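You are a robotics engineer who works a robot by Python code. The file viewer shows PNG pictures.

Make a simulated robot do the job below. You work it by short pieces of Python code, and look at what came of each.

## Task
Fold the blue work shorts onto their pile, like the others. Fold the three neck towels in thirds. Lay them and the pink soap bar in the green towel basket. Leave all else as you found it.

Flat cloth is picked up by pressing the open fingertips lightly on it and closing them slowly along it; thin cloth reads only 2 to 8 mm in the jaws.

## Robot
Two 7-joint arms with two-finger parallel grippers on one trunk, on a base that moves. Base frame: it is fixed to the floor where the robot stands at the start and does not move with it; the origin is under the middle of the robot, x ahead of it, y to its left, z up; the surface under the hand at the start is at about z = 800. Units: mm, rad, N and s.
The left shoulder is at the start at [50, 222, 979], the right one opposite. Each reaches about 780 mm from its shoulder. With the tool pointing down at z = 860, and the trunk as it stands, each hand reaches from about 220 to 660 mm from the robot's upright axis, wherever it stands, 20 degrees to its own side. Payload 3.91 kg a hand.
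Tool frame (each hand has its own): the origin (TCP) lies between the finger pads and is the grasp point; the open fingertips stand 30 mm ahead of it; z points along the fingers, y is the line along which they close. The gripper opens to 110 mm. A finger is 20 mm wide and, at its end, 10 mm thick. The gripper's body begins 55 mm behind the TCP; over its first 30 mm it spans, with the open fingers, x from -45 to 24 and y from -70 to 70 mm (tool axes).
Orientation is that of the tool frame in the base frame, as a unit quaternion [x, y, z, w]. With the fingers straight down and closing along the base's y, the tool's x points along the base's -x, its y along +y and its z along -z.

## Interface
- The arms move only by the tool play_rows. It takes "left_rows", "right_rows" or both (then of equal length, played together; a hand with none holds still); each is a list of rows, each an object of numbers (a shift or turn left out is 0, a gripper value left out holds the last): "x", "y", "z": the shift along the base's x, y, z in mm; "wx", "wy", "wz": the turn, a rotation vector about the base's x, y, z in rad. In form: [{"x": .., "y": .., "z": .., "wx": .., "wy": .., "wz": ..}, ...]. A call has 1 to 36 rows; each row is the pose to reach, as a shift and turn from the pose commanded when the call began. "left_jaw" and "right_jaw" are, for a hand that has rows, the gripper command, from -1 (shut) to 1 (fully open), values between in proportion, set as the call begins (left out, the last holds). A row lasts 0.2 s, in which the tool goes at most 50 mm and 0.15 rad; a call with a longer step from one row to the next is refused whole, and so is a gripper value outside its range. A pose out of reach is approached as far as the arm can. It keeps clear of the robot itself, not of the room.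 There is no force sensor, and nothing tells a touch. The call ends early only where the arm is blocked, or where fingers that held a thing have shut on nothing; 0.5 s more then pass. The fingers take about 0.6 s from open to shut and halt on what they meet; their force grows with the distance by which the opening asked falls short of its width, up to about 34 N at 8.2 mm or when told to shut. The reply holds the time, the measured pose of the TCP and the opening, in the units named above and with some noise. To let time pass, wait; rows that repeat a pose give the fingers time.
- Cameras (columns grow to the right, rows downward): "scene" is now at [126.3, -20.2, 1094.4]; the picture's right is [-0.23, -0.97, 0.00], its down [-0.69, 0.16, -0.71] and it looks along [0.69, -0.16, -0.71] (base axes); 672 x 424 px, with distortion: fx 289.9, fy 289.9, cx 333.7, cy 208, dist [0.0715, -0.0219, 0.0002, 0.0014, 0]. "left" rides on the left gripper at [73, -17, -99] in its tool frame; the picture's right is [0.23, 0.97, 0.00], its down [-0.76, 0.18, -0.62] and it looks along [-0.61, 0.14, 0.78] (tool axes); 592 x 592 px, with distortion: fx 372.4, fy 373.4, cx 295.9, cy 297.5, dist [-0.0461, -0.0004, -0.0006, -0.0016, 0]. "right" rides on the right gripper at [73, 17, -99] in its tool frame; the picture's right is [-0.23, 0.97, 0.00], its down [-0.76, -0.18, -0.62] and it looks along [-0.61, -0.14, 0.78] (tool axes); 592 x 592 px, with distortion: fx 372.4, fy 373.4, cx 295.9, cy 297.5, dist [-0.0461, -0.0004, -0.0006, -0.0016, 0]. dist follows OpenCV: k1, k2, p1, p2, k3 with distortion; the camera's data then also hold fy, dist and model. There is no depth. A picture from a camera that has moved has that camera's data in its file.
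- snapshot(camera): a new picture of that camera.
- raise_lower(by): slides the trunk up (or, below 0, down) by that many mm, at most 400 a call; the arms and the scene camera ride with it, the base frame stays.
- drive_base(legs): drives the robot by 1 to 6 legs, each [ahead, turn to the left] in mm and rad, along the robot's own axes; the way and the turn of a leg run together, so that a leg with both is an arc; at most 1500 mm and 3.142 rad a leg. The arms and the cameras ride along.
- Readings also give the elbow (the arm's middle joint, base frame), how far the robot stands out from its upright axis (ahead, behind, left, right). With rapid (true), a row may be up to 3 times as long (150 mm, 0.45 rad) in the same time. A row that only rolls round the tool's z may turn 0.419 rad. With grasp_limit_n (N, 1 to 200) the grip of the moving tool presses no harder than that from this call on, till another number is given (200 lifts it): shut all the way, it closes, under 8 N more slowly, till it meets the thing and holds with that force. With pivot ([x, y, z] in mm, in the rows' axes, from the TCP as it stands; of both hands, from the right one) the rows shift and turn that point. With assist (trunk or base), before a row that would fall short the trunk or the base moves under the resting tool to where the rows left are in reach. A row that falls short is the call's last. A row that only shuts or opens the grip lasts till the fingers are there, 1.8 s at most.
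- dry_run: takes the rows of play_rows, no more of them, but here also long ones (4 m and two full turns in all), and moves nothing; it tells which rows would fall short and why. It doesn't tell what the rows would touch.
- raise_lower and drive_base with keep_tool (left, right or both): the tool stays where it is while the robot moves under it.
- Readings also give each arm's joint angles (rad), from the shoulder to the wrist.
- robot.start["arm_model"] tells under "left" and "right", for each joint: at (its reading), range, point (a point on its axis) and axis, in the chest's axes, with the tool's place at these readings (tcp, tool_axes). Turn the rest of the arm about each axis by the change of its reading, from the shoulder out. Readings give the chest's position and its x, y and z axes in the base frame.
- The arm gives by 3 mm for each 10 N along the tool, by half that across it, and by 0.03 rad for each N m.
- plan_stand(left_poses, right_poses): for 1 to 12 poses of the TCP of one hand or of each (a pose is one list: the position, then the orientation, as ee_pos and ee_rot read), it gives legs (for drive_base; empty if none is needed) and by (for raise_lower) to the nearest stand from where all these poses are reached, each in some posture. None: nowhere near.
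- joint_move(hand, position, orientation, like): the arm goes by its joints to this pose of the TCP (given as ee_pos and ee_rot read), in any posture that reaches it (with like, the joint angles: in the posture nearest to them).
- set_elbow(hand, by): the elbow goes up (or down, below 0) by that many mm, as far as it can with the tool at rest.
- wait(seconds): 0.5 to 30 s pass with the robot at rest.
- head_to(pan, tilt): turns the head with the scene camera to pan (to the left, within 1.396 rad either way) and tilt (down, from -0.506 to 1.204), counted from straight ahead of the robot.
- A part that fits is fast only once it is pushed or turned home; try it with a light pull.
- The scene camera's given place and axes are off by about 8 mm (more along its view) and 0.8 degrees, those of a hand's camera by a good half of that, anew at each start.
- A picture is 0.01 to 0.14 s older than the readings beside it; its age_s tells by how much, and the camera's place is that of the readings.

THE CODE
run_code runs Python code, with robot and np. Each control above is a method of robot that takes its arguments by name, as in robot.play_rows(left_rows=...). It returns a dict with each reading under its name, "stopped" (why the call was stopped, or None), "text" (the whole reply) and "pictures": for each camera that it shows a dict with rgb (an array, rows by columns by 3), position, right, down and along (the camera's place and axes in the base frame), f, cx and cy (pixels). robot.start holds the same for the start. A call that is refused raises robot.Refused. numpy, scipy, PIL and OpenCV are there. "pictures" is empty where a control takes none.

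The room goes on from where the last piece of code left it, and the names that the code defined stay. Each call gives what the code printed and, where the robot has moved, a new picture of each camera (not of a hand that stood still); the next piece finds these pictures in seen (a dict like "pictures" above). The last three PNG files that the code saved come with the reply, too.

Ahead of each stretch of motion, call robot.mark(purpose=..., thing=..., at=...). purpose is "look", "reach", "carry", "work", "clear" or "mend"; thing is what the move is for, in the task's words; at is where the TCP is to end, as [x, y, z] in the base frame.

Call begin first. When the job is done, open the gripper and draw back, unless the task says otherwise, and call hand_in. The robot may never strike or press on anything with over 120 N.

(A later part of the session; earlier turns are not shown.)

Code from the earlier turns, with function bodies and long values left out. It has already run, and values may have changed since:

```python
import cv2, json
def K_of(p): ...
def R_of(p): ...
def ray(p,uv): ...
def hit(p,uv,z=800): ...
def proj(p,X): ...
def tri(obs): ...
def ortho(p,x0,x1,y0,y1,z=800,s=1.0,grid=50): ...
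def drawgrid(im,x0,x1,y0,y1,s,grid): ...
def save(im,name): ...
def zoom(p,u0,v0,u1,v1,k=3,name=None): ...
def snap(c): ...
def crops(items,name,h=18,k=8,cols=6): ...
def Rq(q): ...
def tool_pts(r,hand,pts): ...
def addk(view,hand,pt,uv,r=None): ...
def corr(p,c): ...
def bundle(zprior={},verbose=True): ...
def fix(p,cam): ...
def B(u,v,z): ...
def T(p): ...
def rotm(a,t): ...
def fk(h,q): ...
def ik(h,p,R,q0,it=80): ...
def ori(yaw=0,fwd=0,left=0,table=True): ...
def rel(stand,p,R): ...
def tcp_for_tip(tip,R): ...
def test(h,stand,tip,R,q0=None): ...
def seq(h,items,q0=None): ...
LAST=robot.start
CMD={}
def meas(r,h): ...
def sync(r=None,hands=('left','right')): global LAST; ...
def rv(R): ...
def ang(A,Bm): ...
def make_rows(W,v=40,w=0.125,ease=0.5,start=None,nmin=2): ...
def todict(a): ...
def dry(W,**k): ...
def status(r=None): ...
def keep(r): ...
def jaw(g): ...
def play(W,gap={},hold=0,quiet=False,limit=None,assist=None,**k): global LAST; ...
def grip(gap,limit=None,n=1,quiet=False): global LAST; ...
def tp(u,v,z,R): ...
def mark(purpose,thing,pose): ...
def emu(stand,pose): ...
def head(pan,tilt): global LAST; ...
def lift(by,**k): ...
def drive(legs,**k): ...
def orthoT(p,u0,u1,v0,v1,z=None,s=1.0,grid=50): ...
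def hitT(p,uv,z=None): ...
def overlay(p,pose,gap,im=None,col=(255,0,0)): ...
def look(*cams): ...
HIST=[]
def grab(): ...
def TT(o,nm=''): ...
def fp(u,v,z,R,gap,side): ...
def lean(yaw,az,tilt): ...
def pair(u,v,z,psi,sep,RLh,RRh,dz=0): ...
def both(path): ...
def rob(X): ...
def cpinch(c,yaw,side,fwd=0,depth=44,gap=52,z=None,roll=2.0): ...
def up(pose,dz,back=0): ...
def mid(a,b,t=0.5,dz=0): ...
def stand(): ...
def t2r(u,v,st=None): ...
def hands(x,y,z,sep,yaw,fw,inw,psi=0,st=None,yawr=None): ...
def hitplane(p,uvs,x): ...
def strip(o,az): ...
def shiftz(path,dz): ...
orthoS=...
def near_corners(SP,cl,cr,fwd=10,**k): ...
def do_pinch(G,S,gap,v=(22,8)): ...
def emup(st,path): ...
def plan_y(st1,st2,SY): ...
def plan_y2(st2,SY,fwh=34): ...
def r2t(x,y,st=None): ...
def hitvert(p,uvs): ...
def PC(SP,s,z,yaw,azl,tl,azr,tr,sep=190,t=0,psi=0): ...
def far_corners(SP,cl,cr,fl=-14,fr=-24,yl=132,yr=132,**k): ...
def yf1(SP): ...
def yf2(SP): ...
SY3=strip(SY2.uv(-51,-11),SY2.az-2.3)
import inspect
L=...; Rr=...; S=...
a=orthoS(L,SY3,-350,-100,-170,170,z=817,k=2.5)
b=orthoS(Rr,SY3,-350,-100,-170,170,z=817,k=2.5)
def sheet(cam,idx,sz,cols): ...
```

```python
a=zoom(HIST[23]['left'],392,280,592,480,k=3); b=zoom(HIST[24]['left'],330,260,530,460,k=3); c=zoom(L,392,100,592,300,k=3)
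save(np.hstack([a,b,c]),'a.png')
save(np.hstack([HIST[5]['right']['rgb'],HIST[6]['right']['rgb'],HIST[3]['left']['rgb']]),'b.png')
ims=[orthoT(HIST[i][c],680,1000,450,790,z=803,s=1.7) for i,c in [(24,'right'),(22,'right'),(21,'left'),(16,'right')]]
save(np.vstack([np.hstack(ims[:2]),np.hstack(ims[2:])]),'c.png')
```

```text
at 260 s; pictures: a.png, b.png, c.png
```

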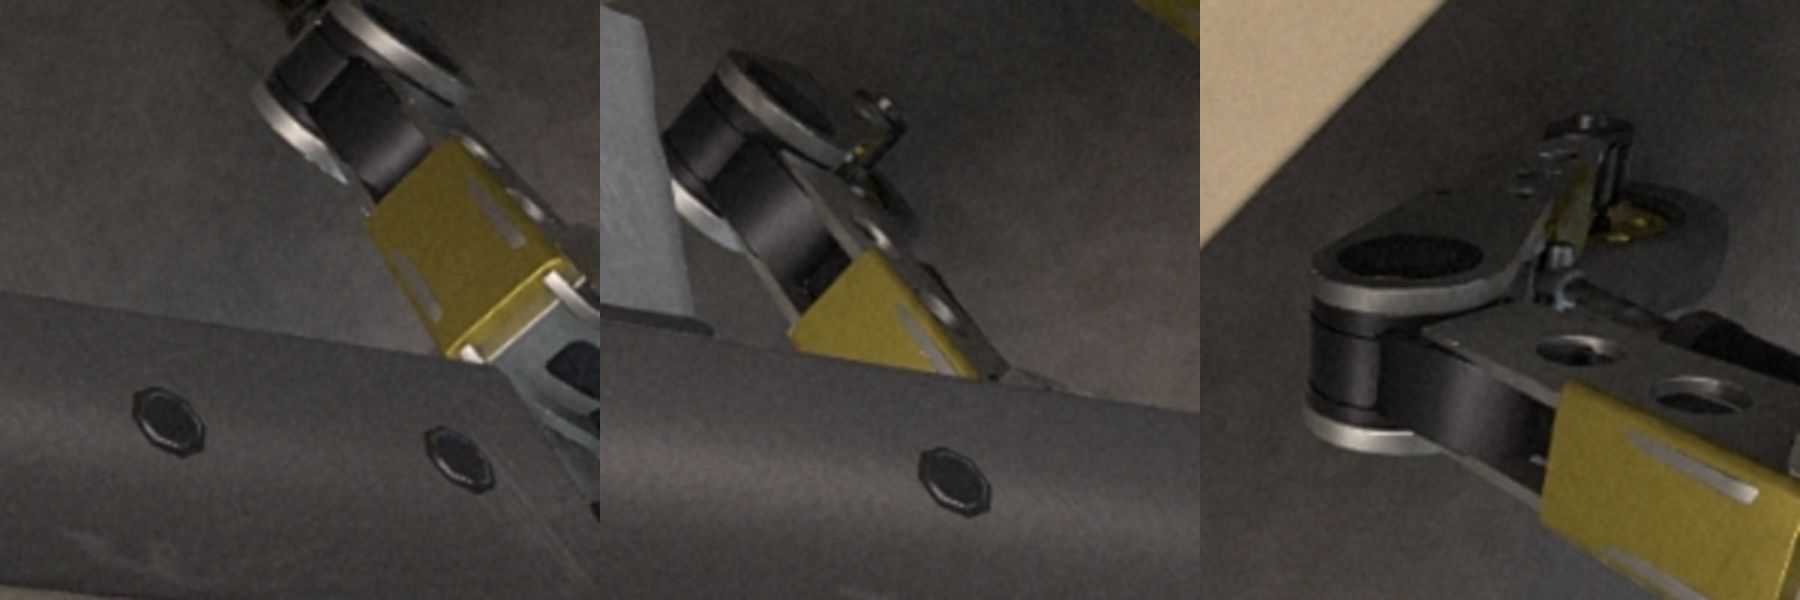

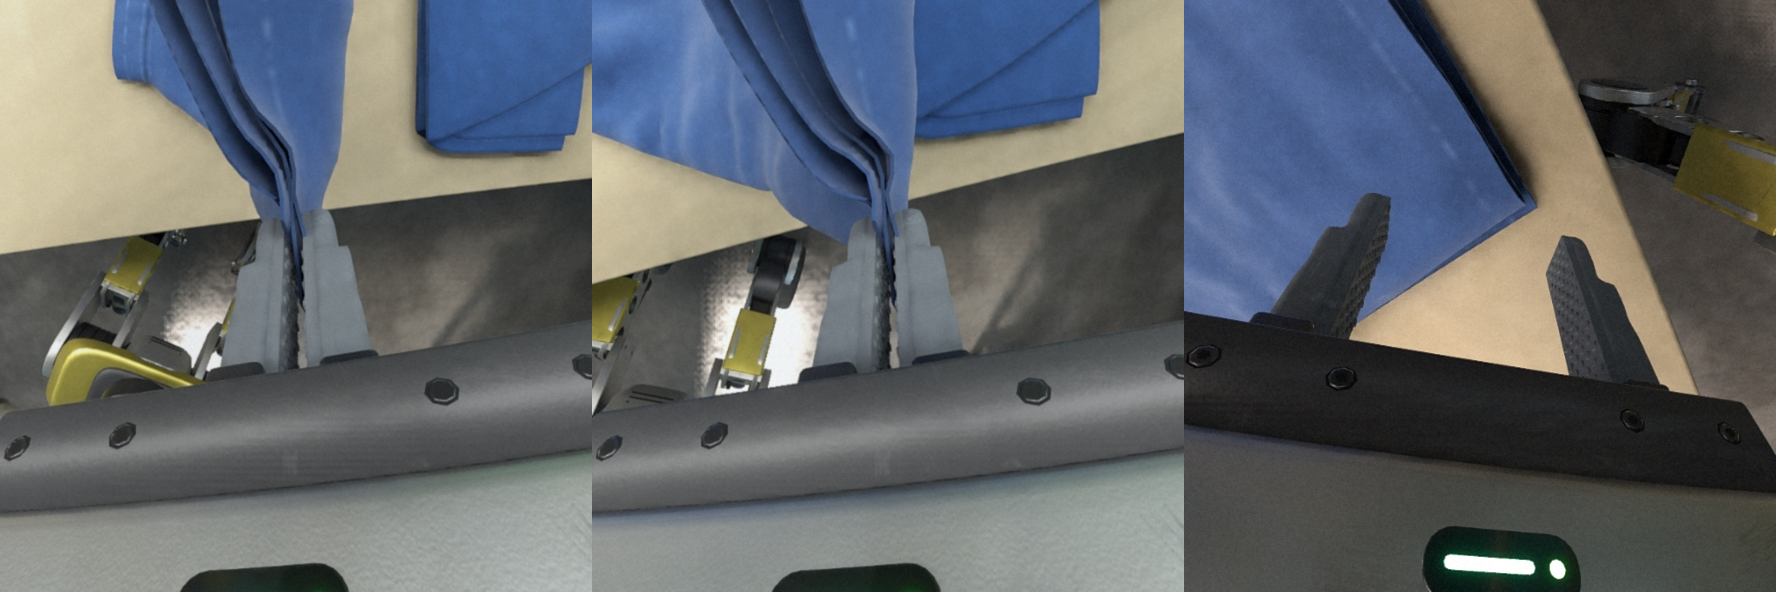

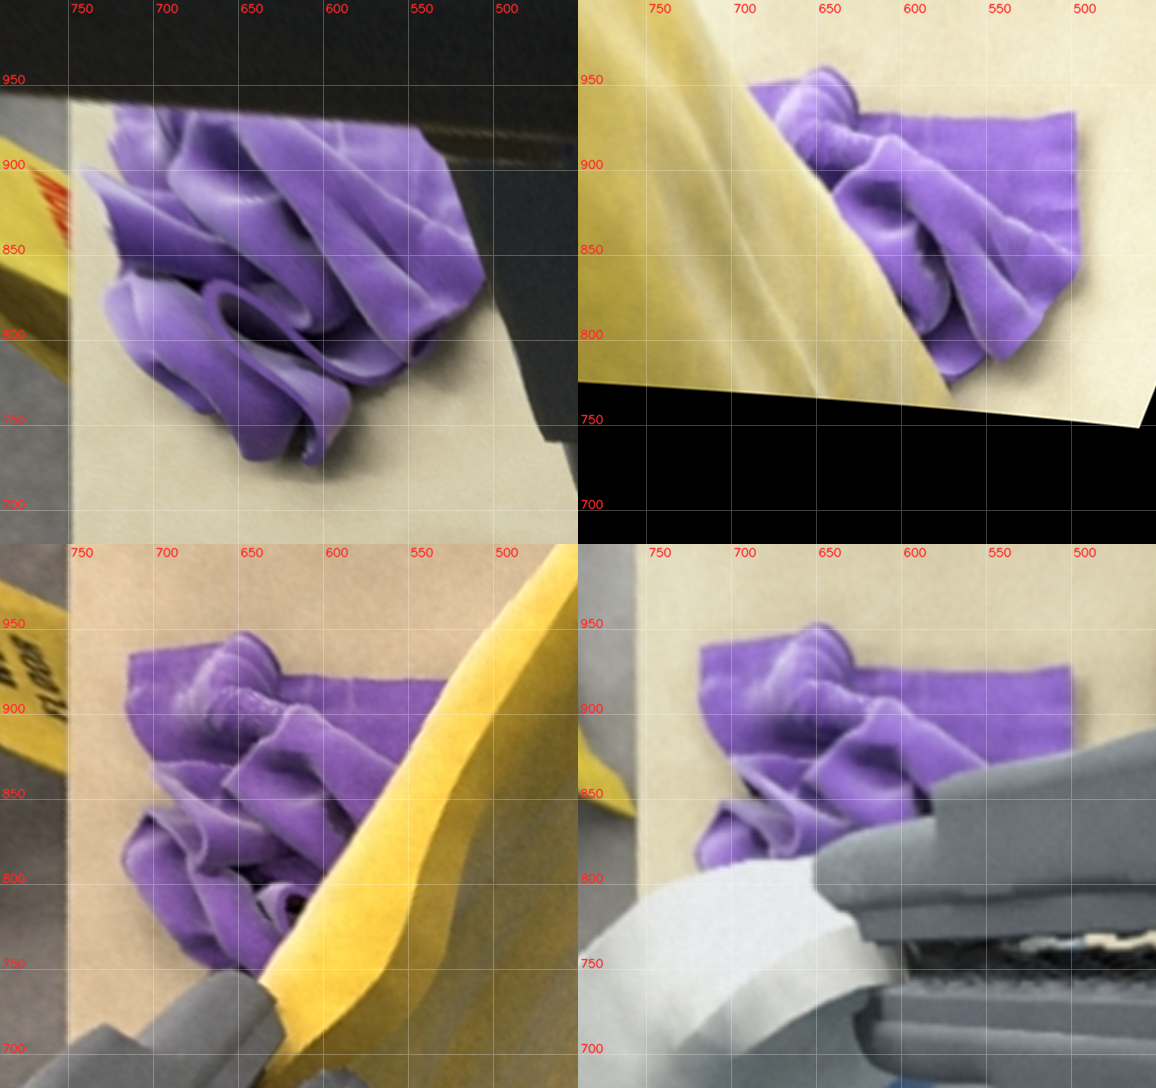

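```python
def ppinch(cl,cr,fl,fr,yl,yr,gap=50,depth=42):
    gl,sl=cpinch(cl,yl,-1,fwd=fl,gap=gap,depth=depth); gr,sr=cpinch(cr,-yr,1,fwd=fr,gap=gap,depth=depth)
    return {'left':gl,'right':gr},{'left':sl,'right':sr}
def short(txt): return 'OK' if 'every row' in txt else txt[:170].replace('\n',' ')
CL,CR=(937,717),(927,500)
for st in [(195,490,0,1130),(195,490,8,1130),(195,490,15,1130)]:
    for h in ('left','right'):
        for y,f in [(132,-30),(132,-40),(148,-30),(148,-38),(160,-35)]:
            G,Sh=ppinch(CL,CR,f,f,y,y)
            pre=tp(*r2t(420,200 if h=='left' else -150,st[:3]),950,ori(st[2]+(70 if h=='left' else -70),0,0))
            W={h:[emu(st,p) for p in (pre,up(G[h],60),G[h])]}
            print(st,h,y,f,short(dry(W)[1]))
```

```text
(195, 490, 0, 1130) left 132 -30 left hand would fall short: row 17, 18, 19, 20, 21 (row 17: the arm is stretched; short by 9.0 mm and 0.035 rad; no clear posture reaches the last pose from here; it does
(195, 490, 0, 1130) left 132 -40 left hand would fall short: row 19, 20, 21, 22 (row 19: the arm is stretched; short by 23.0 mm and 0.087 rad; no clear posture reaches the last pose from here; it does wi
(195, 490, 0, 1130) left 148 -30 left hand would fall short: row 20, 21, 22, 23 (row 20: joint 4 at its end (1 is at the shoulder); short by 14.0 mm and 0.052 rad; no clear posture reaches the last pose 
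(195, 490, 0, 1130) left 148 -38 left hand would fall short: row 22, 23 (row 22: the arm is stretched; short by 31.0 mm and 0.0 rad; the last pose is in reach with the trunk moved by -50.0 mm; with assis
(195, 490, 0, 1130) left 160 -35 left hand would fall short: row 24, 25 (row 24: the arm is stretched; short by 6.0 mm and 0.0 rad; the last pose is in reach with the trunk moved by -50.0 mm; with assist
(195, 490, 0, 1130) right 132 -30 right hand would fall short: row 21, 22, 23, 24, 25 (row 21: the arm is stretched; short by 9.0 mm and 0.017 rad; no clear posture reaches the last pose from here; it doe
(195, 490, 0, 1130) right 132 -40 right hand would fall short: row 22, 23, 24, 25 (row 22: the arm is stretched; short by 12.0 mm and 0.035 rad; no clear posture reaches the last pose from here; it does w
(195, 490, 0, 1130) right 148 -30 right hand would fall short: row 24, 25, 26, 27 (row 24: the arm is stretched; short by 35.0 mm and 0.105 rad; no clear posture reaches the last pose from here; it does w
(195, 490, 0, 1130) right 148 -38 right hand would fall short: row 25, 26, 27 (row 25: the arm is stretched; short by 37.0 mm and 0.052 rad; no clear posture reaches the last pose from here; it does with 
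(195, 490, 0, 1130) right 160 -35 right hand would fall short: row 25, 26, 27, 28 (row 25: the arm is stretched; short by 9.0 mm and 0.035 rad; no clear posture reaches the last pose from here; it does wi
(195, 490, 8, 1130) left 132 -30 left hand would fall short: row 16, 17, 18, 19, 20 (row 16: the arm is stretched; short by 41.0 mm and 0.122 rad; no clear posture reaches the last pose from here; it doe
(195, 490, 8, 1130) left 132 -40 left hand would fall short: row 17, 18, 19, 20, 21 (row 17: the arm is stretched; short by 29.0 mm and 0.087 rad; no clear posture reaches the last pose from here; it doe
(195, 490, 8, 1130) left 148 -30 left hand would fall short: row 18, 19, 20, 21, 22 (row 18: the arm is stretched; short by 26.0 mm and 0.087 rad; no clear posture reaches the last pose from here; it doe
(195, 490, 8, 1130) left 148 -38 left hand would fall short: row 19, 20, 21, 22 (row 19: the arm is stretched; short by 32.0 mm and 0.122 rad; no clear posture reaches the last pose from here; it does wi
(195, 490, 8, 1130) left 160 -35 left hand would fall short: row 21, 22, 23, 24 (row 21: the arm is stretched; short by 26.0 mm and 0.105 rad; no clear posture reaches the last pose from here; it does wi
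(195, 490, 8, 1130) right 132 -30 right hand would fall short: row 23, 24, 25 (row 23: the arm is stretched; short by 35.0 mm and 0.052 rad; no clear posture reaches the last pose from here; it does with 
(195, 490, 8, 1130) right 132 -40 OK
(195, 490, 8, 1130) right 148 -30 right hand would fall short: row 26, 27, 28 (row 26: the arm is stretched; short by 11.0 mm and 0.017 rad; the last pose is in reach with the trunk moved by -100.0 mm; wi
(195, 490, 8, 1130) right 148 -38 OK
(195, 490, 8, 1130) right 160 -35 OK
(195, 490, 15, 1130) left 132 -30 left hand would fall short: row 16, 17, 18, 19, 20, 21 (row 16: joint 4 at its end (1 is at the shoulder); short by 37.0 mm and 0.087 rad; no clear posture reaches the la
(195, 490, 15, 1130) left 132 -40 left hand would fall short: row 16, 17, 18, 19, 20, 21 (row 16: the arm is stretched; short by 22.0 mm and 0.052 rad; no clear posture reaches the last pose from here; it
(195, 490, 15, 1130) left 148 -30 left hand would fall short: row 16, 17, 18, 19, 20, 21 (row 16: the arm is stretched; short by 16.0 mm and 0.052 rad; no clear posture reaches the last pose from here; it
(195, 490, 15, 1130) left 148 -38 left hand would fall short: row 17, 18, 19, 20, 21 (row 17: joint 4 at its end (1 is at the shoulder); short by 31.0 mm and 0.087 rad; no clear posture reaches the last p
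(195, 490, 15, 1130) left 160 -35 left hand would fall short: row 19, 20, 21, 22, 23 (row 19: the arm is stretched; short by 30.0 mm and 0.105 rad; no clear posture reaches the last pose from here; it doe
(195, 490, 15, 1130) right 132 -30 OK
(195, 490, 15, 1130) right 132 -40 OK
(195, 490, 15, 1130) right 148 -30 OK
(195, 490, 15, 1130) right 148 -38 OK
(195, 490, 15, 1130) right 160 -35 OK
at 260 s; pictures: scene
```

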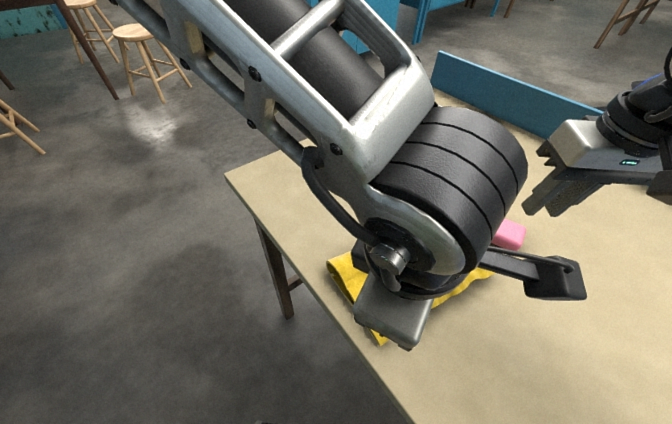

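```python
def tryp(st,h,y,f,hv=45):
    G,Sh=ppinch(CL,CR,f,f,y,y)
    a=CMD[h]; b=emu(st,up(G[h],hv+50))
    W={h:[mid(a,b,0.5,30),b,emu(st,up(G[h],hv)),emu(st,G[h])]}
    t=dry(W)[1]
    if 'every row' in t: return 'OK'
    import re
    m=re.search(r'short: (row [\d, ]+)\(row \d+: ([^;]*); short by ([\d.]+)',t)
    return (m.group(1)+m.group(2)[:22]+' '+m.group(3)) if m else t[:100]
for st in [(197,490,0,1080),(197,490,3,1080),(197,490,3,1040)]:
    for h in ('left','right'):
        for y,f in [(140,-36),(150,-36),(150,-42),(160,-40)]:
            print(st,h,y,f,tryp(st,h,y,f))
```

```text
(197, 490, 0, 1080) left 140 -36 row 15, 16, 17, 18 joint 4 at its end (1  9.0
(197, 490, 0, 1080) left 150 -36 OK
(197, 490, 0, 1080) left 150 -42 OK
(197, 490, 0, 1080) left 160 -40 OK
(197, 490, 0, 1080) right 140 -36 row 21, 22, 23, 24, 25 the arm is stretched 6.0
(197, 490, 0, 1080) right 150 -36 row 23, 24, 25, 26 the arm is stretched 16.0
(197, 490, 0, 1080) right 150 -42 row 26 the arm would meet the 16.0
(197, 490, 0, 1080) right 160 -40 row 27, 28 the arm would meet the 27.0
(197, 490, 3, 1080) left 140 -36 row 15, 16, 17, 18 the arm is stretched 29.0
(197, 490, 3, 1080) left 150 -36 row 15, 16, 17, 18 the arm is stretched 7.0
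(197, 490, 3, 1080) left 150 -42 OK
(197, 490, 3, 1080) left 160 -40 OK
(197, 490, 3, 1080) right 140 -36 row 23, 24, 25 joint 4 at its end (1  29.0
(197, 490, 3, 1080) right 150 -36 row 26, 27 the arm would meet the 11.0
(197, 490, 3, 1080) right 150 -42 OK
(197, 490, 3, 1080) right 160 -40 OK
(197, 490, 3, 1040) left 140 -36 row 15, 16, 17, 18 the arm is stretched 25.0
(197, 490, 3, 1040) left 150 -36 row 15, 16, 17, 18 the arm is stretched 6.0
(197, 490, 3, 1040) left 150 -42 OK
(197, 490, 3, 1040) left 160 -40 OK
(197, 490, 3, 1040) right 140 -36 row 24, 25 the arm is stretched 21.0
(197, 490, 3, 1040) right 150 -36 OK
(197, 490, 3, 1040) right 150 -42 OK
(197, 490, 3, 1040) right 160 -40 OK
at 260 s; pictures: scene
```

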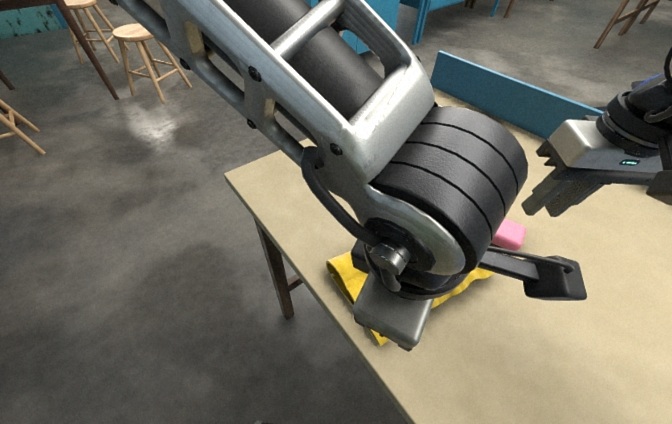

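```python
def isp(x):
    try: return isinstance(x,list) and len(x)>0 and len(x[0])==2 and x[0][0][1].shape==(3,3)
    except Exception: return False
for k,v in list(globals().items()):
    if isp(v) and len(v)>=3:
        print(k,[ (np.round(SY3.st((T(a[0]+30*a[1][:,2])+T(b[0]+30*b[1][:,2]))/2)).tolist(), round(T(a[0]+30*a[1][:,2])[2])) for a,b in v])
SPP=strip((830,585),0)
def PO(SP,s,z,yaw,f,sep=184,t=0,yr=None,fr=None):
    c=SP.uv(s,t); return pair(c[0],c[1],z,SP.az,sep,ori(SP.az+yaw,f,0),ori(SP.az-(yaw if yr is None else yr),f if fr is None else fr,0))
def why(t):
    import re
    if 'every row' in t: return 'OK'
    return ' || '.join(x[:150] for x in re.findall(r'\w+ hand would fall short: [^)]*',t))
def seq(st,path,G,h):
    i=0 if h=='left' else 1
    a=CMD[h]; b=emu(st,up(G[h],95))
    P=[mid(a,b,0.5,30),b,emu(st,G[h])]+[emu(st,p[i]) for p in path]
    rows=[]
    p0,R0=CMD[h]
    for p,R in P: rows.append(np.r_[p-p0,rv(R@R0.T)])
    return why(robot.dry_run(**{h+'_rows':todict(np.array(rows))})['text'])
G,Sh=ppinch(CL,CR,-43,-43,152,150)
pp=[PO(SPP,70,900,150,-45,t=20),PO(SPP,55,1100,145,-52,t=10),PO(SPP,60,1275,140,-60),PO(SPP,60,1232,140,-60),PO(SPP,-50,1180,140,-52),PO(SPP,-160,1095,135,-44),PO(SPP,-250,1010,130,-36),PO(SPP,-312,922,130,-26),PO(SPP,-262,872,135,-28),PO(SPP,-187,815,140,-30)]
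for st in [(197,490,4,1080),(197,490,4,1110)]:
    for h in ('left','right'): print(st,h,seq(st,pp,G,h))
```

```text
path [([-234.0, -357.0], 880), ([-202.0, -328.0], 1020), ([-169.0, -264.0], 1170), ([-179.0, -165.0], 1295)]
lay [([43.0, 10.0], 1320), ([86.0, 11.0], 1228), ([43.0, 10.0], 1208), ([-27.0, 10.0], 1190), ([-132.0, 10.0], 1098)]
fin [([-1065.0, -114.0], 985), ([-1139.0, -124.0], 905), ([-1177.0, -128.0], 846)]
fold1 [([-772.0, -237.0], 965), ([-783.0, -250.0], 915), ([-751.0, -211.0], 870), ([-704.0, -155.0], 813)]
fold2 [([-577.0, -10.0], 826), ([-606.0, -46.0], 880), ([-649.0, -99.0], 913), ([-692.0, -152.0], 876), ([-721.0, -188.0], 821)]
f1 [([-308.0, 0.0], 920), ([-260.0, -0.0], 870), ([-186.0, 0.0], 815)]
f2 [([-72.0, 3.0], 880), ([-152.0, 3.0], 910), ([-215.0, 3.0], 874), ([-263.0, 3.0], 821)]
(197, 490, 4, 1080) left left hand would fall short: row 6 (row 6: the arm is stretched; short by 29.0 mm and 0.035 rad; another posture of the arm reaches the last pose; with
(197, 490, 4, 1080) right right hand would fall short: row 11, 12 (row 11: the arm would meet the other arm; short by 81.0 mm and 0.175 rad; another posture of the arm reaches 
(197, 490, 4, 1110) left left hand would fall short: row 3 (row 3: the arm is stretched; short by 19.0 mm and 0.0 rad; another posture of the arm reaches the last pose; with a
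(197, 490, 4, 1110) right right hand would fall short: row 11, 12, 13 (row 11: the arm would meet the other arm; short by 89.0 mm and 0.192 rad; another posture of the arm reac
at 260 s; pictures: scene
```

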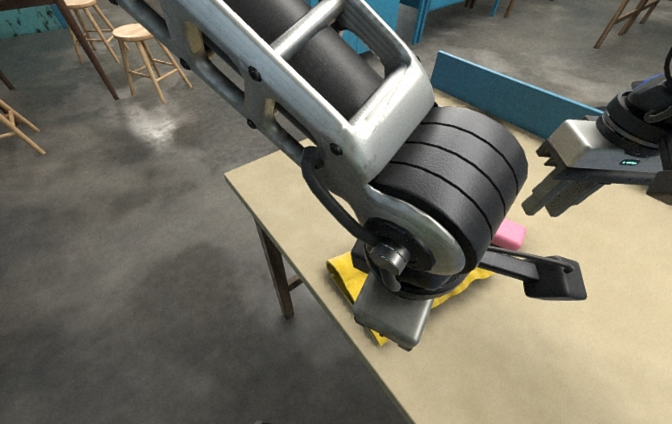

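```python
def seq2(st,path,G=None,pre=None):
    kw={}
    for i,h in enumerate(('left','right')):
        a=CMD[h]; P=[]
        if pre is not None: P+=[emu(st,p[i]) for p in pre]
        if G is not None:
            b=emu(st,up(G[h],95)); P+=[mid(P[-1] if P else a,b,0.5,30),b,emu(st,G[h])]
        P+=[emu(st,p[i]) for p in path]
        p0,R0=CMD[h]
        kw[h+'_rows']=todict(np.array([np.r_[p-p0,rv(R@R0.T)] for p,R in P]))
    return why(robot.dry_run(**kw)['text'])
pp=[PO(SPP,65,900,150,-45,t=20),PO(SPP,40,1100,148,-54,t=10),PO(SPP,30,1275,146,-64),PO(SPP,45,1232,146,-64),PO(SPP,-50,1180,142,-54),PO(SPP,-160,1095,136,-44),PO(SPP,-250,1010,130,-36),PO(SPP,-312,922,130,-26),PO(SPP,-262,872,135,-28),PO(SPP,-187,815,140,-30)]
G2,Sh2=far_corners(SPP,(0,121),(0,-121),fl=-26,fr=-26,yl=136,yr=136,depth=42,gap=50)
f2=[PO(SPP,-72,880,124,-26),PO(SPP,-152,910,95,-22),PO(SPP,-215,874,72,-18),PO(SPP,-263,821,54,-12),PO(SPP,-312,828,52,-10,sep=212)]
for st in [(197,490,4,1080),(197,490,2,1080),(197,480,4,1090),(192,490,4,1080)]:
    for yl,fl,yr,fr in [(152,-43,150,-43),(146,-44,142,-42),(156,-45,146,-42)]:
        G,Sh=ppinch(CL,CR,fl,fr,yl,yr)
        print(st,yl,fl,yr,fr,seq2(st,pp+[(up(G2['left'],45),up(G2['right'],45)),(G2['left'],G2['right'])]+f2,G))
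```

```text
(197, 490, 4, 1080) 152 -43 150 -43 OK
(197, 490, 4, 1080) 146 -44 142 -42 left hand would fall short: row 3 (row 3: the arm is stretched; short by 24.0 mm and 0.0 rad; another posture of the arm reaches the last pose; with a
(197, 490, 4, 1080) 156 -45 146 -42 OK
(197, 490, 2, 1080) 152 -43 150 -43 OK
(197, 490, 2, 1080) 146 -44 142 -42 OK
(197, 490, 2, 1080) 156 -45 146 -42 OK
(197, 480, 4, 1090) 152 -43 150 -43 left hand would fall short: row 3 (row 3: the arm is stretched; short by 6.0 mm and 0.0 rad; another posture of the arm reaches the last pose; with as
(197, 480, 4, 1090) 146 -44 142 -42 left hand would fall short: row 3 (row 3: the arm is stretched; short by 46.0 mm and 0.0 rad; another posture of the arm reaches the last pose; with a
(197, 480, 4, 1090) 156 -45 146 -42 OK
(192, 490, 4, 1080) 152 -43 150 -43 left hand would fall short: row 3 (row 3: the arm is stretched; short by 18.0 mm and 0.0 rad; another posture of the arm reaches the last pose; with a
(192, 490, 4, 1080) 146 -44 142 -42 left hand would fall short: row 3 (row 3: the arm is stretched; short by 71.0 mm and 0.0 rad; another posture of the arm reaches the last pose; with a
(192, 490, 4, 1080) 156 -45 146 -42 OK
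at 260 s; pictures: scene
```

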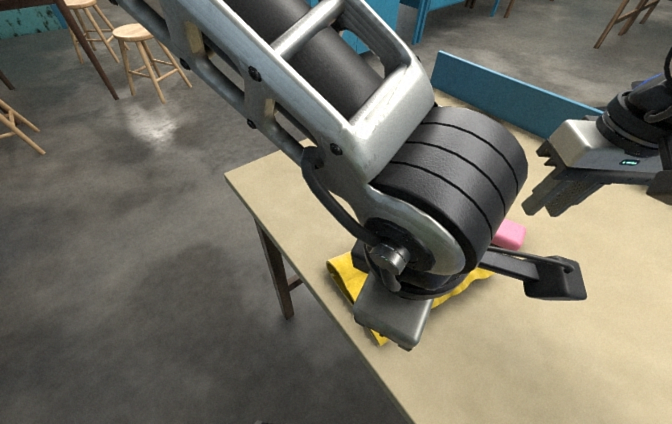

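```python
G,Sh=ppinch(CL,CR,-44,-42,150,146)
mark('reach','purple neck towel',G['left'])
drive([[-150,0.80],[390,0.0]])
```

```text
drive took 4.6
t 264.8 stopped None | stand [118. 384.] 92.1 chest z 1130.6 out [470.0, 290.0, 290.0, 550.0]
  left tip [172.1 656.6 929.7] off cmd [0. 0. 0.] 0.0 gap 24.0 q [2.131, -0.009, -1.878, 2.15, -1.497, 1.038, 0.155]
  right tip [364.1 817.  929.6] off cmd [0. 0. 0.] 0.0 gap 23.9 q [1.974, 1.084, -2.007, 1.939, -1.403, 1.297, -2.478]
at 265 s; pictures: scene, right, left
```

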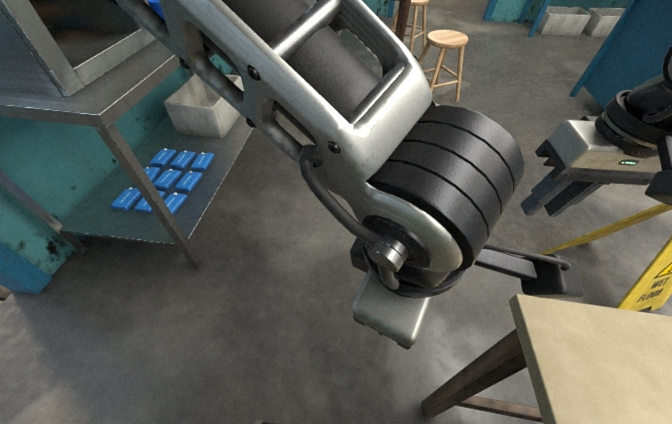

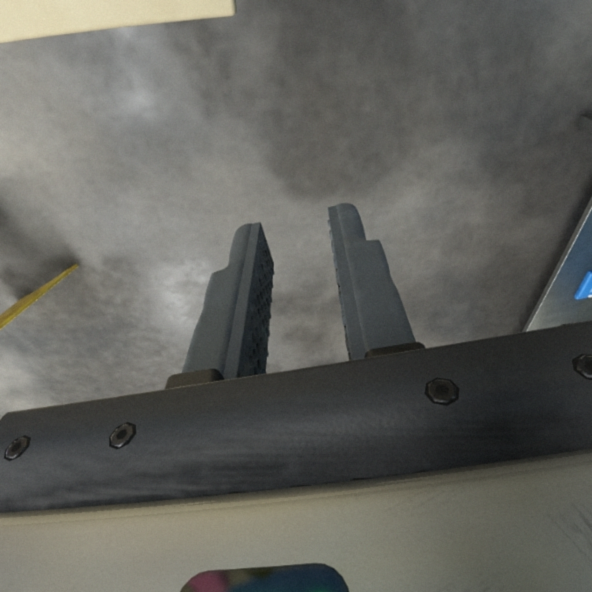

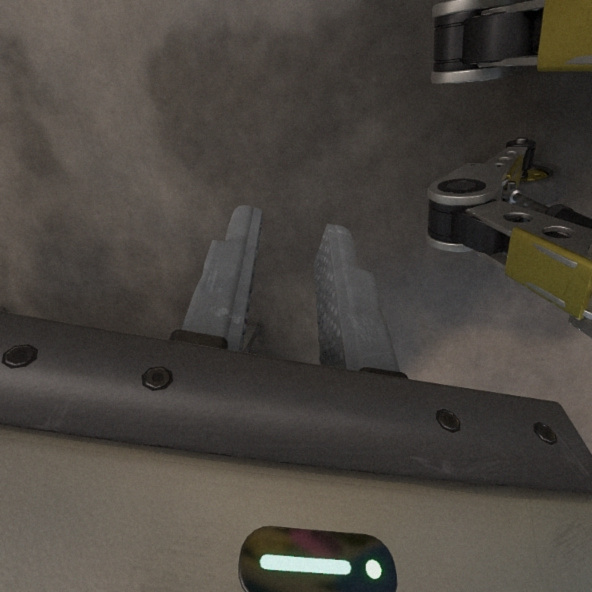

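```python
P_=grab(); print('table foot',hitT(P_['scene'],(428,414),0))
def step(st,legs):
    u,v,h=st[:3]; h=np.radians(h)
    for d,a in legs:
        c=d*np.sinc(a/2/np.pi); u+=c*np.cos(h+a/2); v+=c*np.sin(h+a/2); h+=a
    return u,v,np.degrees(h)
from scipy.optimize import fsolve
st=stand(); a=np.radians(2.0-st[2])
x=fsolve(lambda x:np.array(step(st,[[x[0],0],[x[1],a]])[:2])-[196,490],[20,120])
legs=[[float(x[0]),0.0],[float(x[1]),float(a)]]; print(legs,step(st,legs))
drive(legs)
```

```text
table foot [429.25 702.59   0.  ]
[[21.957837685554388, 0.0], [128.14855106421524, -1.5730934149601135]] (np.float64(196.0), np.float64(490.0), np.float64(2.0000000000000027))
drive took 4.7
t 269.5 stopped None | stand [201. 490.] 1.0 chest z 1130.6 out [470.0, 290.0, 290.0, 550.0]
  left tip [472.7 431.7 929.6] off cmd [0. 0. 0.] 0.0 gap 24.0 q [2.131, -0.009, -1.878, 2.15, -1.499, 1.04, 0.155]
  right tip [629.9 237.  929.3] off cmd [0. 0. 0.] 0.0 gap 23.9 q [1.972, 1.084, -2.007, 1.939, -1.405, 1.297, -2.478]
at 269 s; pictures: scene, right, left
```

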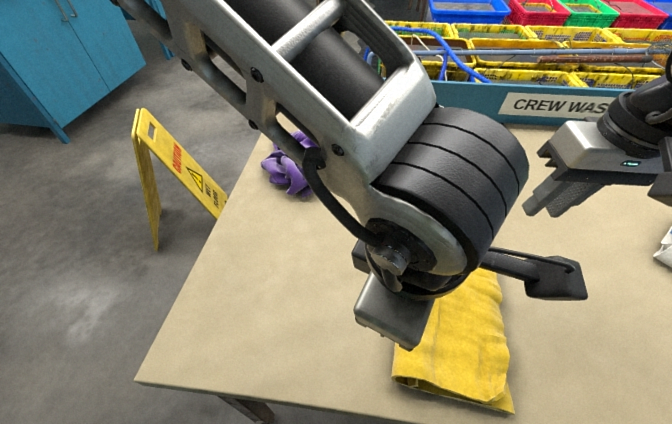

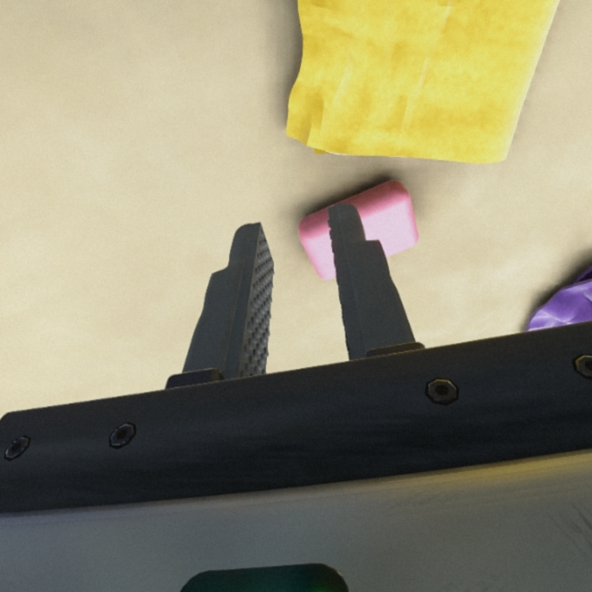

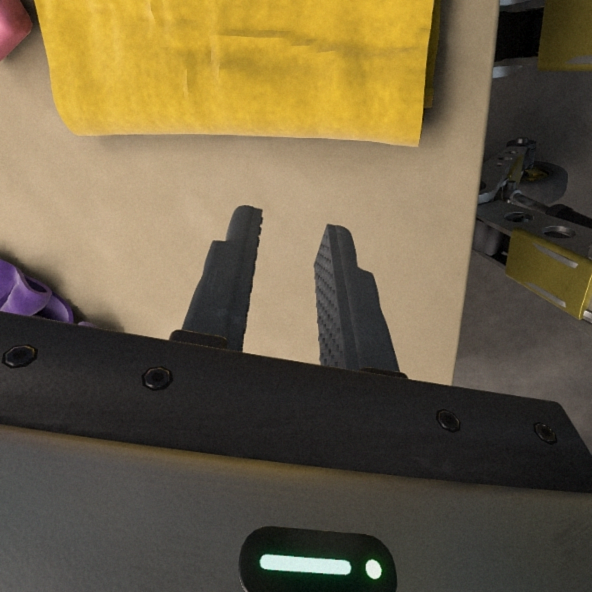

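```python
stY=(184,126,46.2)
X=TT([(HIST[24]['left'],(391.7,291.7)),(L,(461.7,186.3))],'knee inner disc'); print(t2r(X[0],X[1],stY))
X=TT([(HIST[23]['left'],(392+283/3,280+128/3)),(HIST[24]['left'],(330+(690-600)/3,260+205/3)),(L,(392+(1345-1200)/3,100+437/3))],'knee outer rim'); print(t2r(X[0],X[1],stY))
u0,v0,h0=stand()
tail=pp+[(up(G2['left'],45),up(G2['right'],45)),(G2['left'],G2['right'])]+f2
for cz in (1130.6,1105,1080):
    for yl,fl,yr,fr in [(140,-42,140,-42),(146,-44,146,-44),(150,-46,148,-46)]:
        G,Sh=ppinch(CL,CR,fl,fr,yl,yr)
        print(cz,yl,fl,yr,fr,seq2((u0,v0,h0,cz),tail,G))
```

```text
knee inner disc [227. 282. 452.] [[0.2, 1.0], [-0.9, -0.9]]
(np.float64(142.6723110476564), np.float64(76.85525697162666))
knee outer rim [230. 329. 648.] [[-9.1, -23.1], [11.9, 8.7], [7.8, 19.0]]
(np.float64(178.26804036979297), np.float64(107.58161250122386))
1130.6 140 -42 140 -42 left hand would fall short: row 3, 11 (row 3: the arm is stretched; short by 71.0 mm and 0.0 rad; another posture of the arm reaches the last pose; wi || right hand would fall short: row 3 (row 3: the arm is stretched; short by 35.0 mm and 0.0 rad; the last pose is in reach with the trunk moved by 50.0 
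1130.6 146 -44 146 -44 left hand would fall short: row 3, 11 (row 3: the arm is stretched; short by 9.0 mm and 0.0 rad; another posture of the arm reaches the last pose; wit
1130.6 150 -46 148 -46 left hand would fall short: row 11 (row 11: joint 4 at its end (1 is at the shoulder
1105 140 -42 140 -42 left hand would fall short: row 3, 11 (row 3: the arm is stretched; short by 44.0 mm and 0.0 rad; another posture of the arm reaches the last pose; wi || right hand would fall short: row 3 (row 3: joint 4 at its end (1 is at the shoulder
1105 146 -44 146 -44 left hand would fall short: row 11 (row 11: joint 4 at its end (1 is at the shoulder
1105 150 -46 148 -46 left hand would fall short: row 11 (row 11: joint 4 at its end (1 is at the shoulder
1080 140 -42 140 -42 left hand would fall short: row 3, 11 (row 3: the arm is stretched; short by 21.0 mm and 0.0 rad; another posture of the arm reaches the last pose; wi
1080 146 -44 146 -44 left hand would fall short: row 11 (row 11: joint 4 at its end (1 is at the shoulder
1080 150 -46 148 -46 left hand would fall short: row 11 (row 11: joint 4 at its end (1 is at the shoulder
at 269 s; pictures: scene
```

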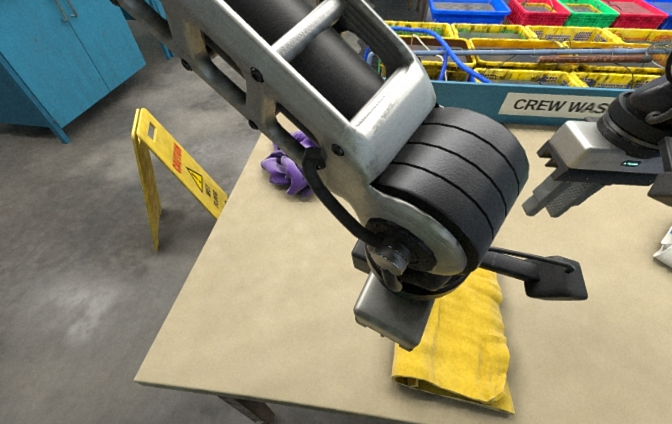

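```python
G,Sh=ppinch(CL,CR,-46,-46,150,148)
W={h:[mid(CMD[h],up(G[h],110),0.5,45),up(G[h],105,12),up(G[h],55)] for h in G}
n,txt=dry(W,v=[45,45,25],w=0.14); print(n,why(txt))
if 'every row' in txt:
    mark('reach','purple neck towel',G['left'])
    play(W,v=[45,45,25],w=0.14,gap={'left':50,'right':50})
    S,L,Rr=look('scene','left','right')
    save(np.hstack([overlay(L,G['left'],50),overlay(Rr,G['right'],50)]),'b.png')
```

```text
24 OK
24 rows
t 274.7 stopped None | stand [201. 490.] 1.0 chest z 1130.1 out [760.0, 290.0, 380.0, 290.0]
  left tip [932.1 700.2 862.6] off cmd [ 0.1 -0.1  0.1] 0.003 gap 50.0 q [1.396, 0.415, -1.665, 0.62, -1.061, 0.632, -0.625]
  right tip [921.3 516.5 862.5] off cmd [-0.2 -0.1 -0.1] 0.002 gap 49.9 q [1.524, -0.026, -2.159, 0.581, -0.99, 0.421, -0.089]
at 275 s; pictures: scene, right, left, b.png
```

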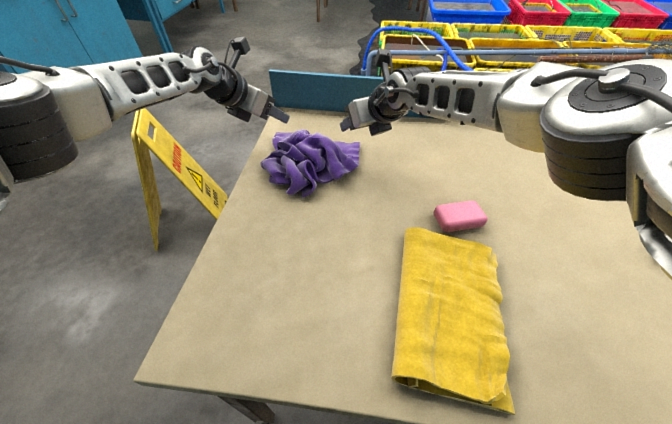

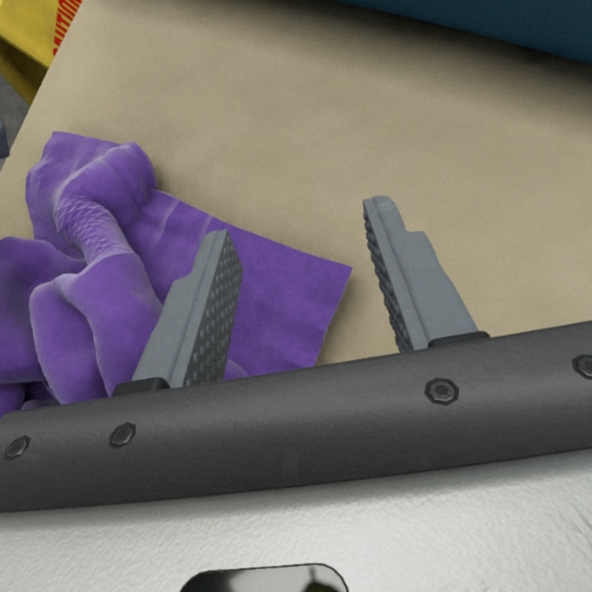

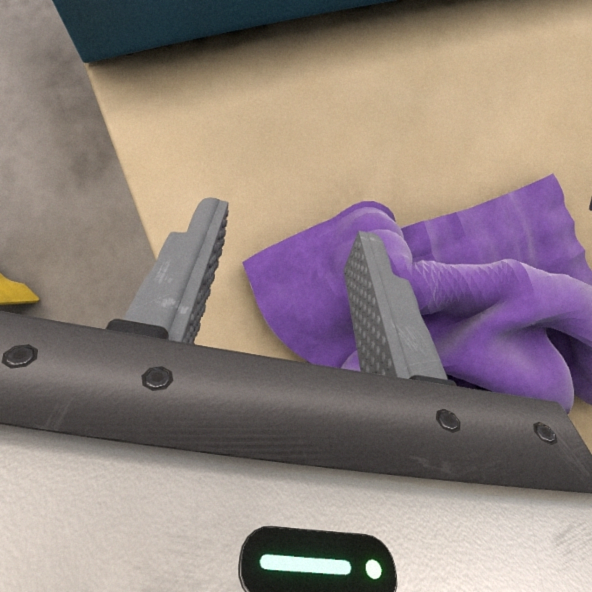

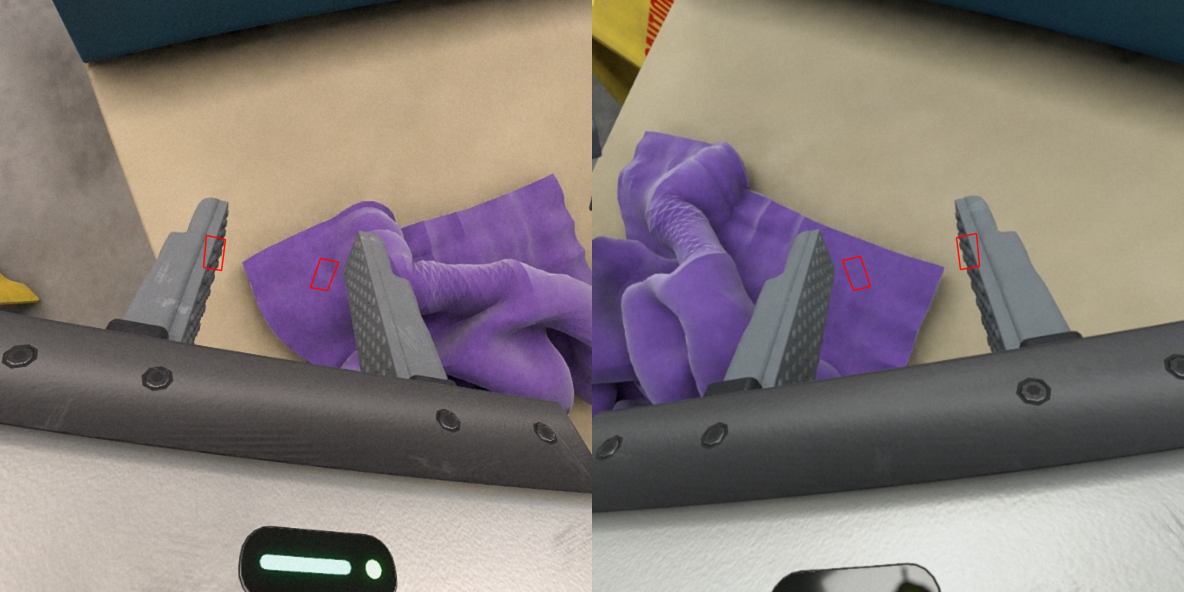

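```python
XL=TT([(L,(243.5,262.5)),(Rr,(53.5,131))],'left corner'); XR=TT([(L,(554,174)),(Rr,(352,267.5))],'right corner')
print(hitT(L,(243.5,262.5),801),hitT(Rr,(352,267.5),801))
a=orthoT(L,840,990,470,760,z=801,s=3.2); b=orthoT(Rr,840,990,470,760,z=801,s=3.2)
save(np.vstack([a,b]),'a.png')
zoom(L,220,170,480,400,k=3,name='b.png')
```

```text
left corner [937. 713. 810.] [[0.1, 0.3], [0.1, -0.2]]
right corner [925. 499. 811.] [[-0.2, -0.9], [-0.5, 1.1]]
[938.64 712.26 801.  ] [926.74 500.39 801.  ]
at 275 s; pictures: a.png, b.png
```

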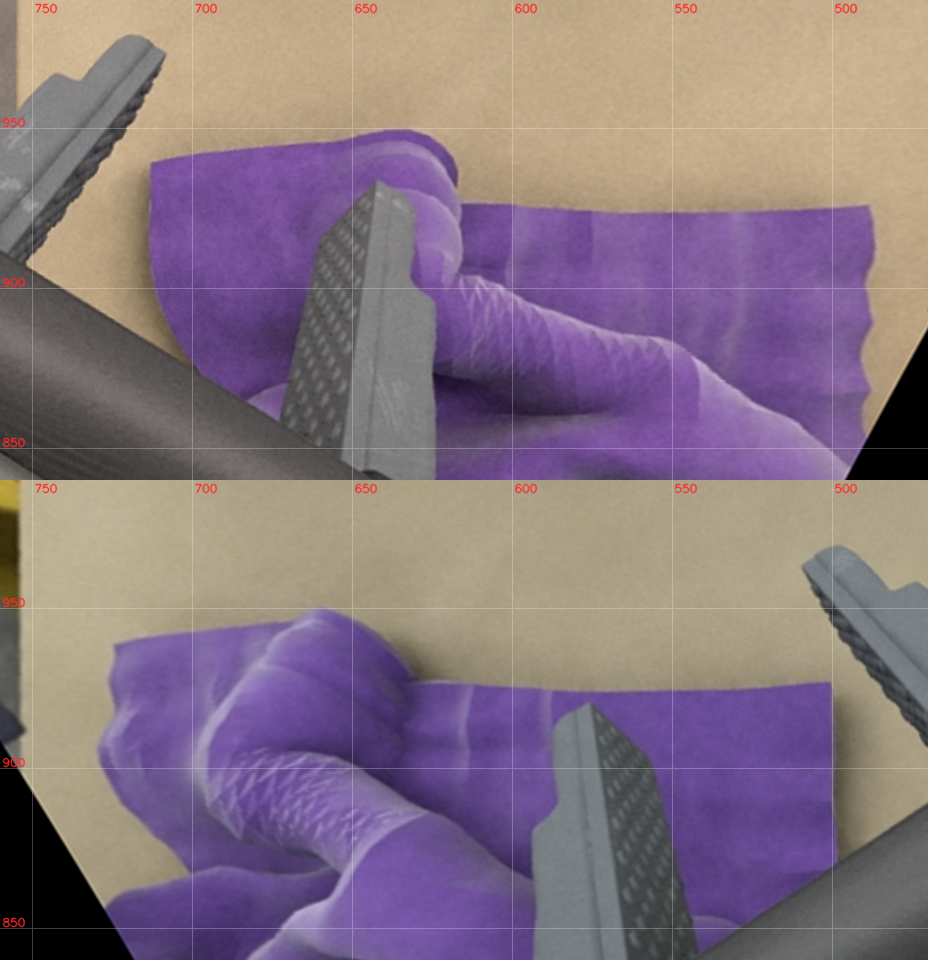

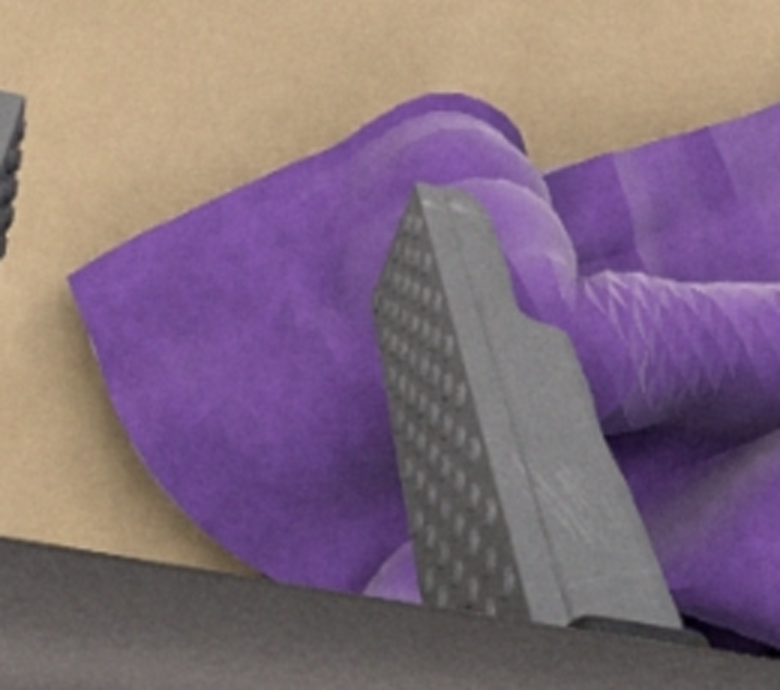

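```python
CL,CR=(937,713),(925.5,499.5)
G,Sh=ppinch(CL,CR,-46,-46,150,148,depth=41)
n,txt=dry({h:[up(G[h],12),G[h],Sh[h]] for h in G},v=[22,8,4]); print(why(txt))
if 'every row' in txt:
    mark('reach','purple neck towel',G['left'])
    do_pinch(G,Sh,50)
    for h in G: print(h,T(CMD[h][0]+30*CMD[h][1][:,2]))
```

```text
OK
3 rows
t 280.0 stopped None | stand [201. 490.] 1.0 chest z 1130.1 out [740.0, 290.0, 360.0, 290.0]
  left tip [923.5 681.5 809.4] off cmd [0.3 0.8 1.2] 0.009 gap 4.6 q [1.292, 0.363, -1.646, 0.581, -1.061, 0.541, -0.672]
  right tip [912.  530.9 810.1] off cmd [ 1.4 -0.5  1.7] 0.009 gap 3.0 q [1.377, -0.103, -2.119, 0.435, -1.002, 0.372, -0.168]
left [923.04 680.63 808.19]
right [910.42 531.37 808.19]
at 280 s; pictures: scene, right, left
```

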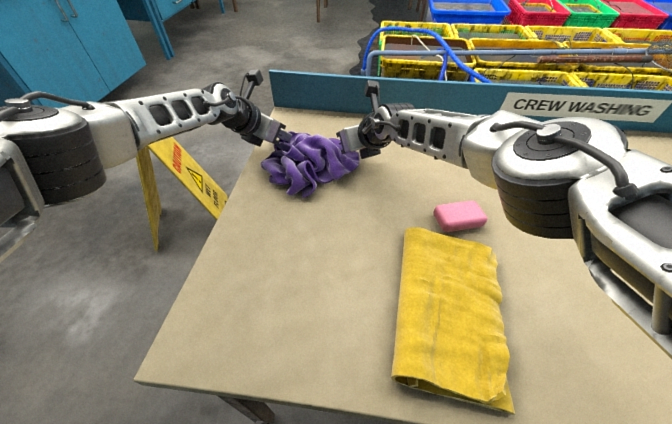

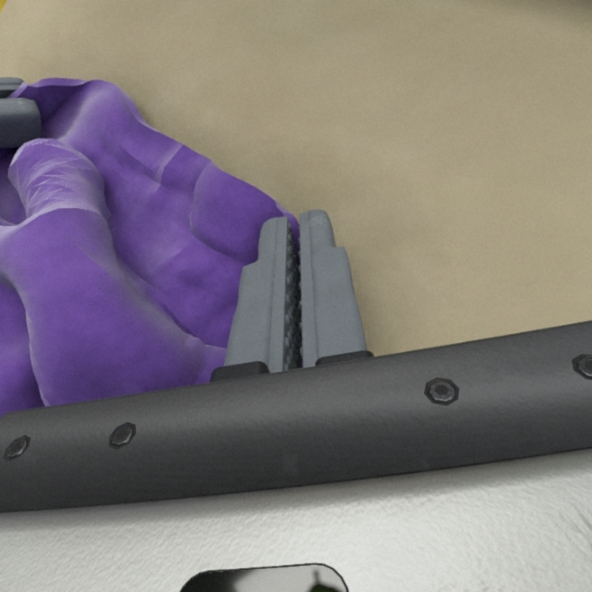

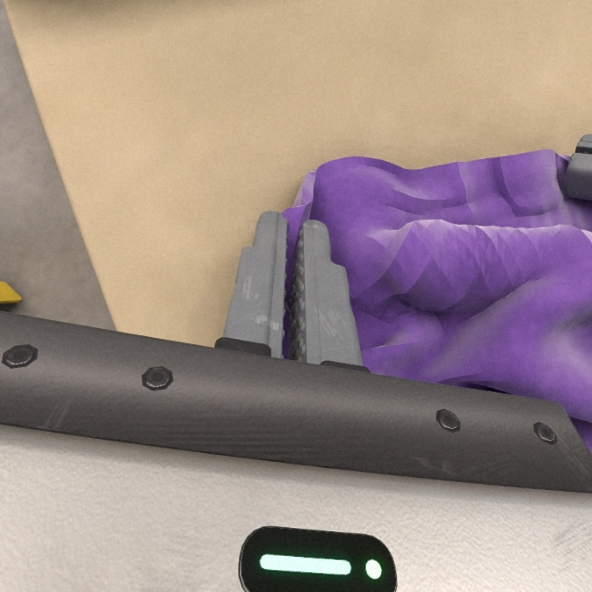

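```python
S,L,Rr=look('scene','left','right')
a=zoom(Rr,230,170,370,380,k=5); b=zoom(L,230,140,370,350,k=5)
save(np.hstack([b,a]),'a.png')
zoom(S,230,100,400,210,k=7,name='b.png')
save(np.hstack([zoom(L,492,110,592,230,k=6),zoom(Rr,0,50,100,170,k=6)]),'c.png')
```

```text
at 280 s; pictures: a.png, b.png, c.png
```

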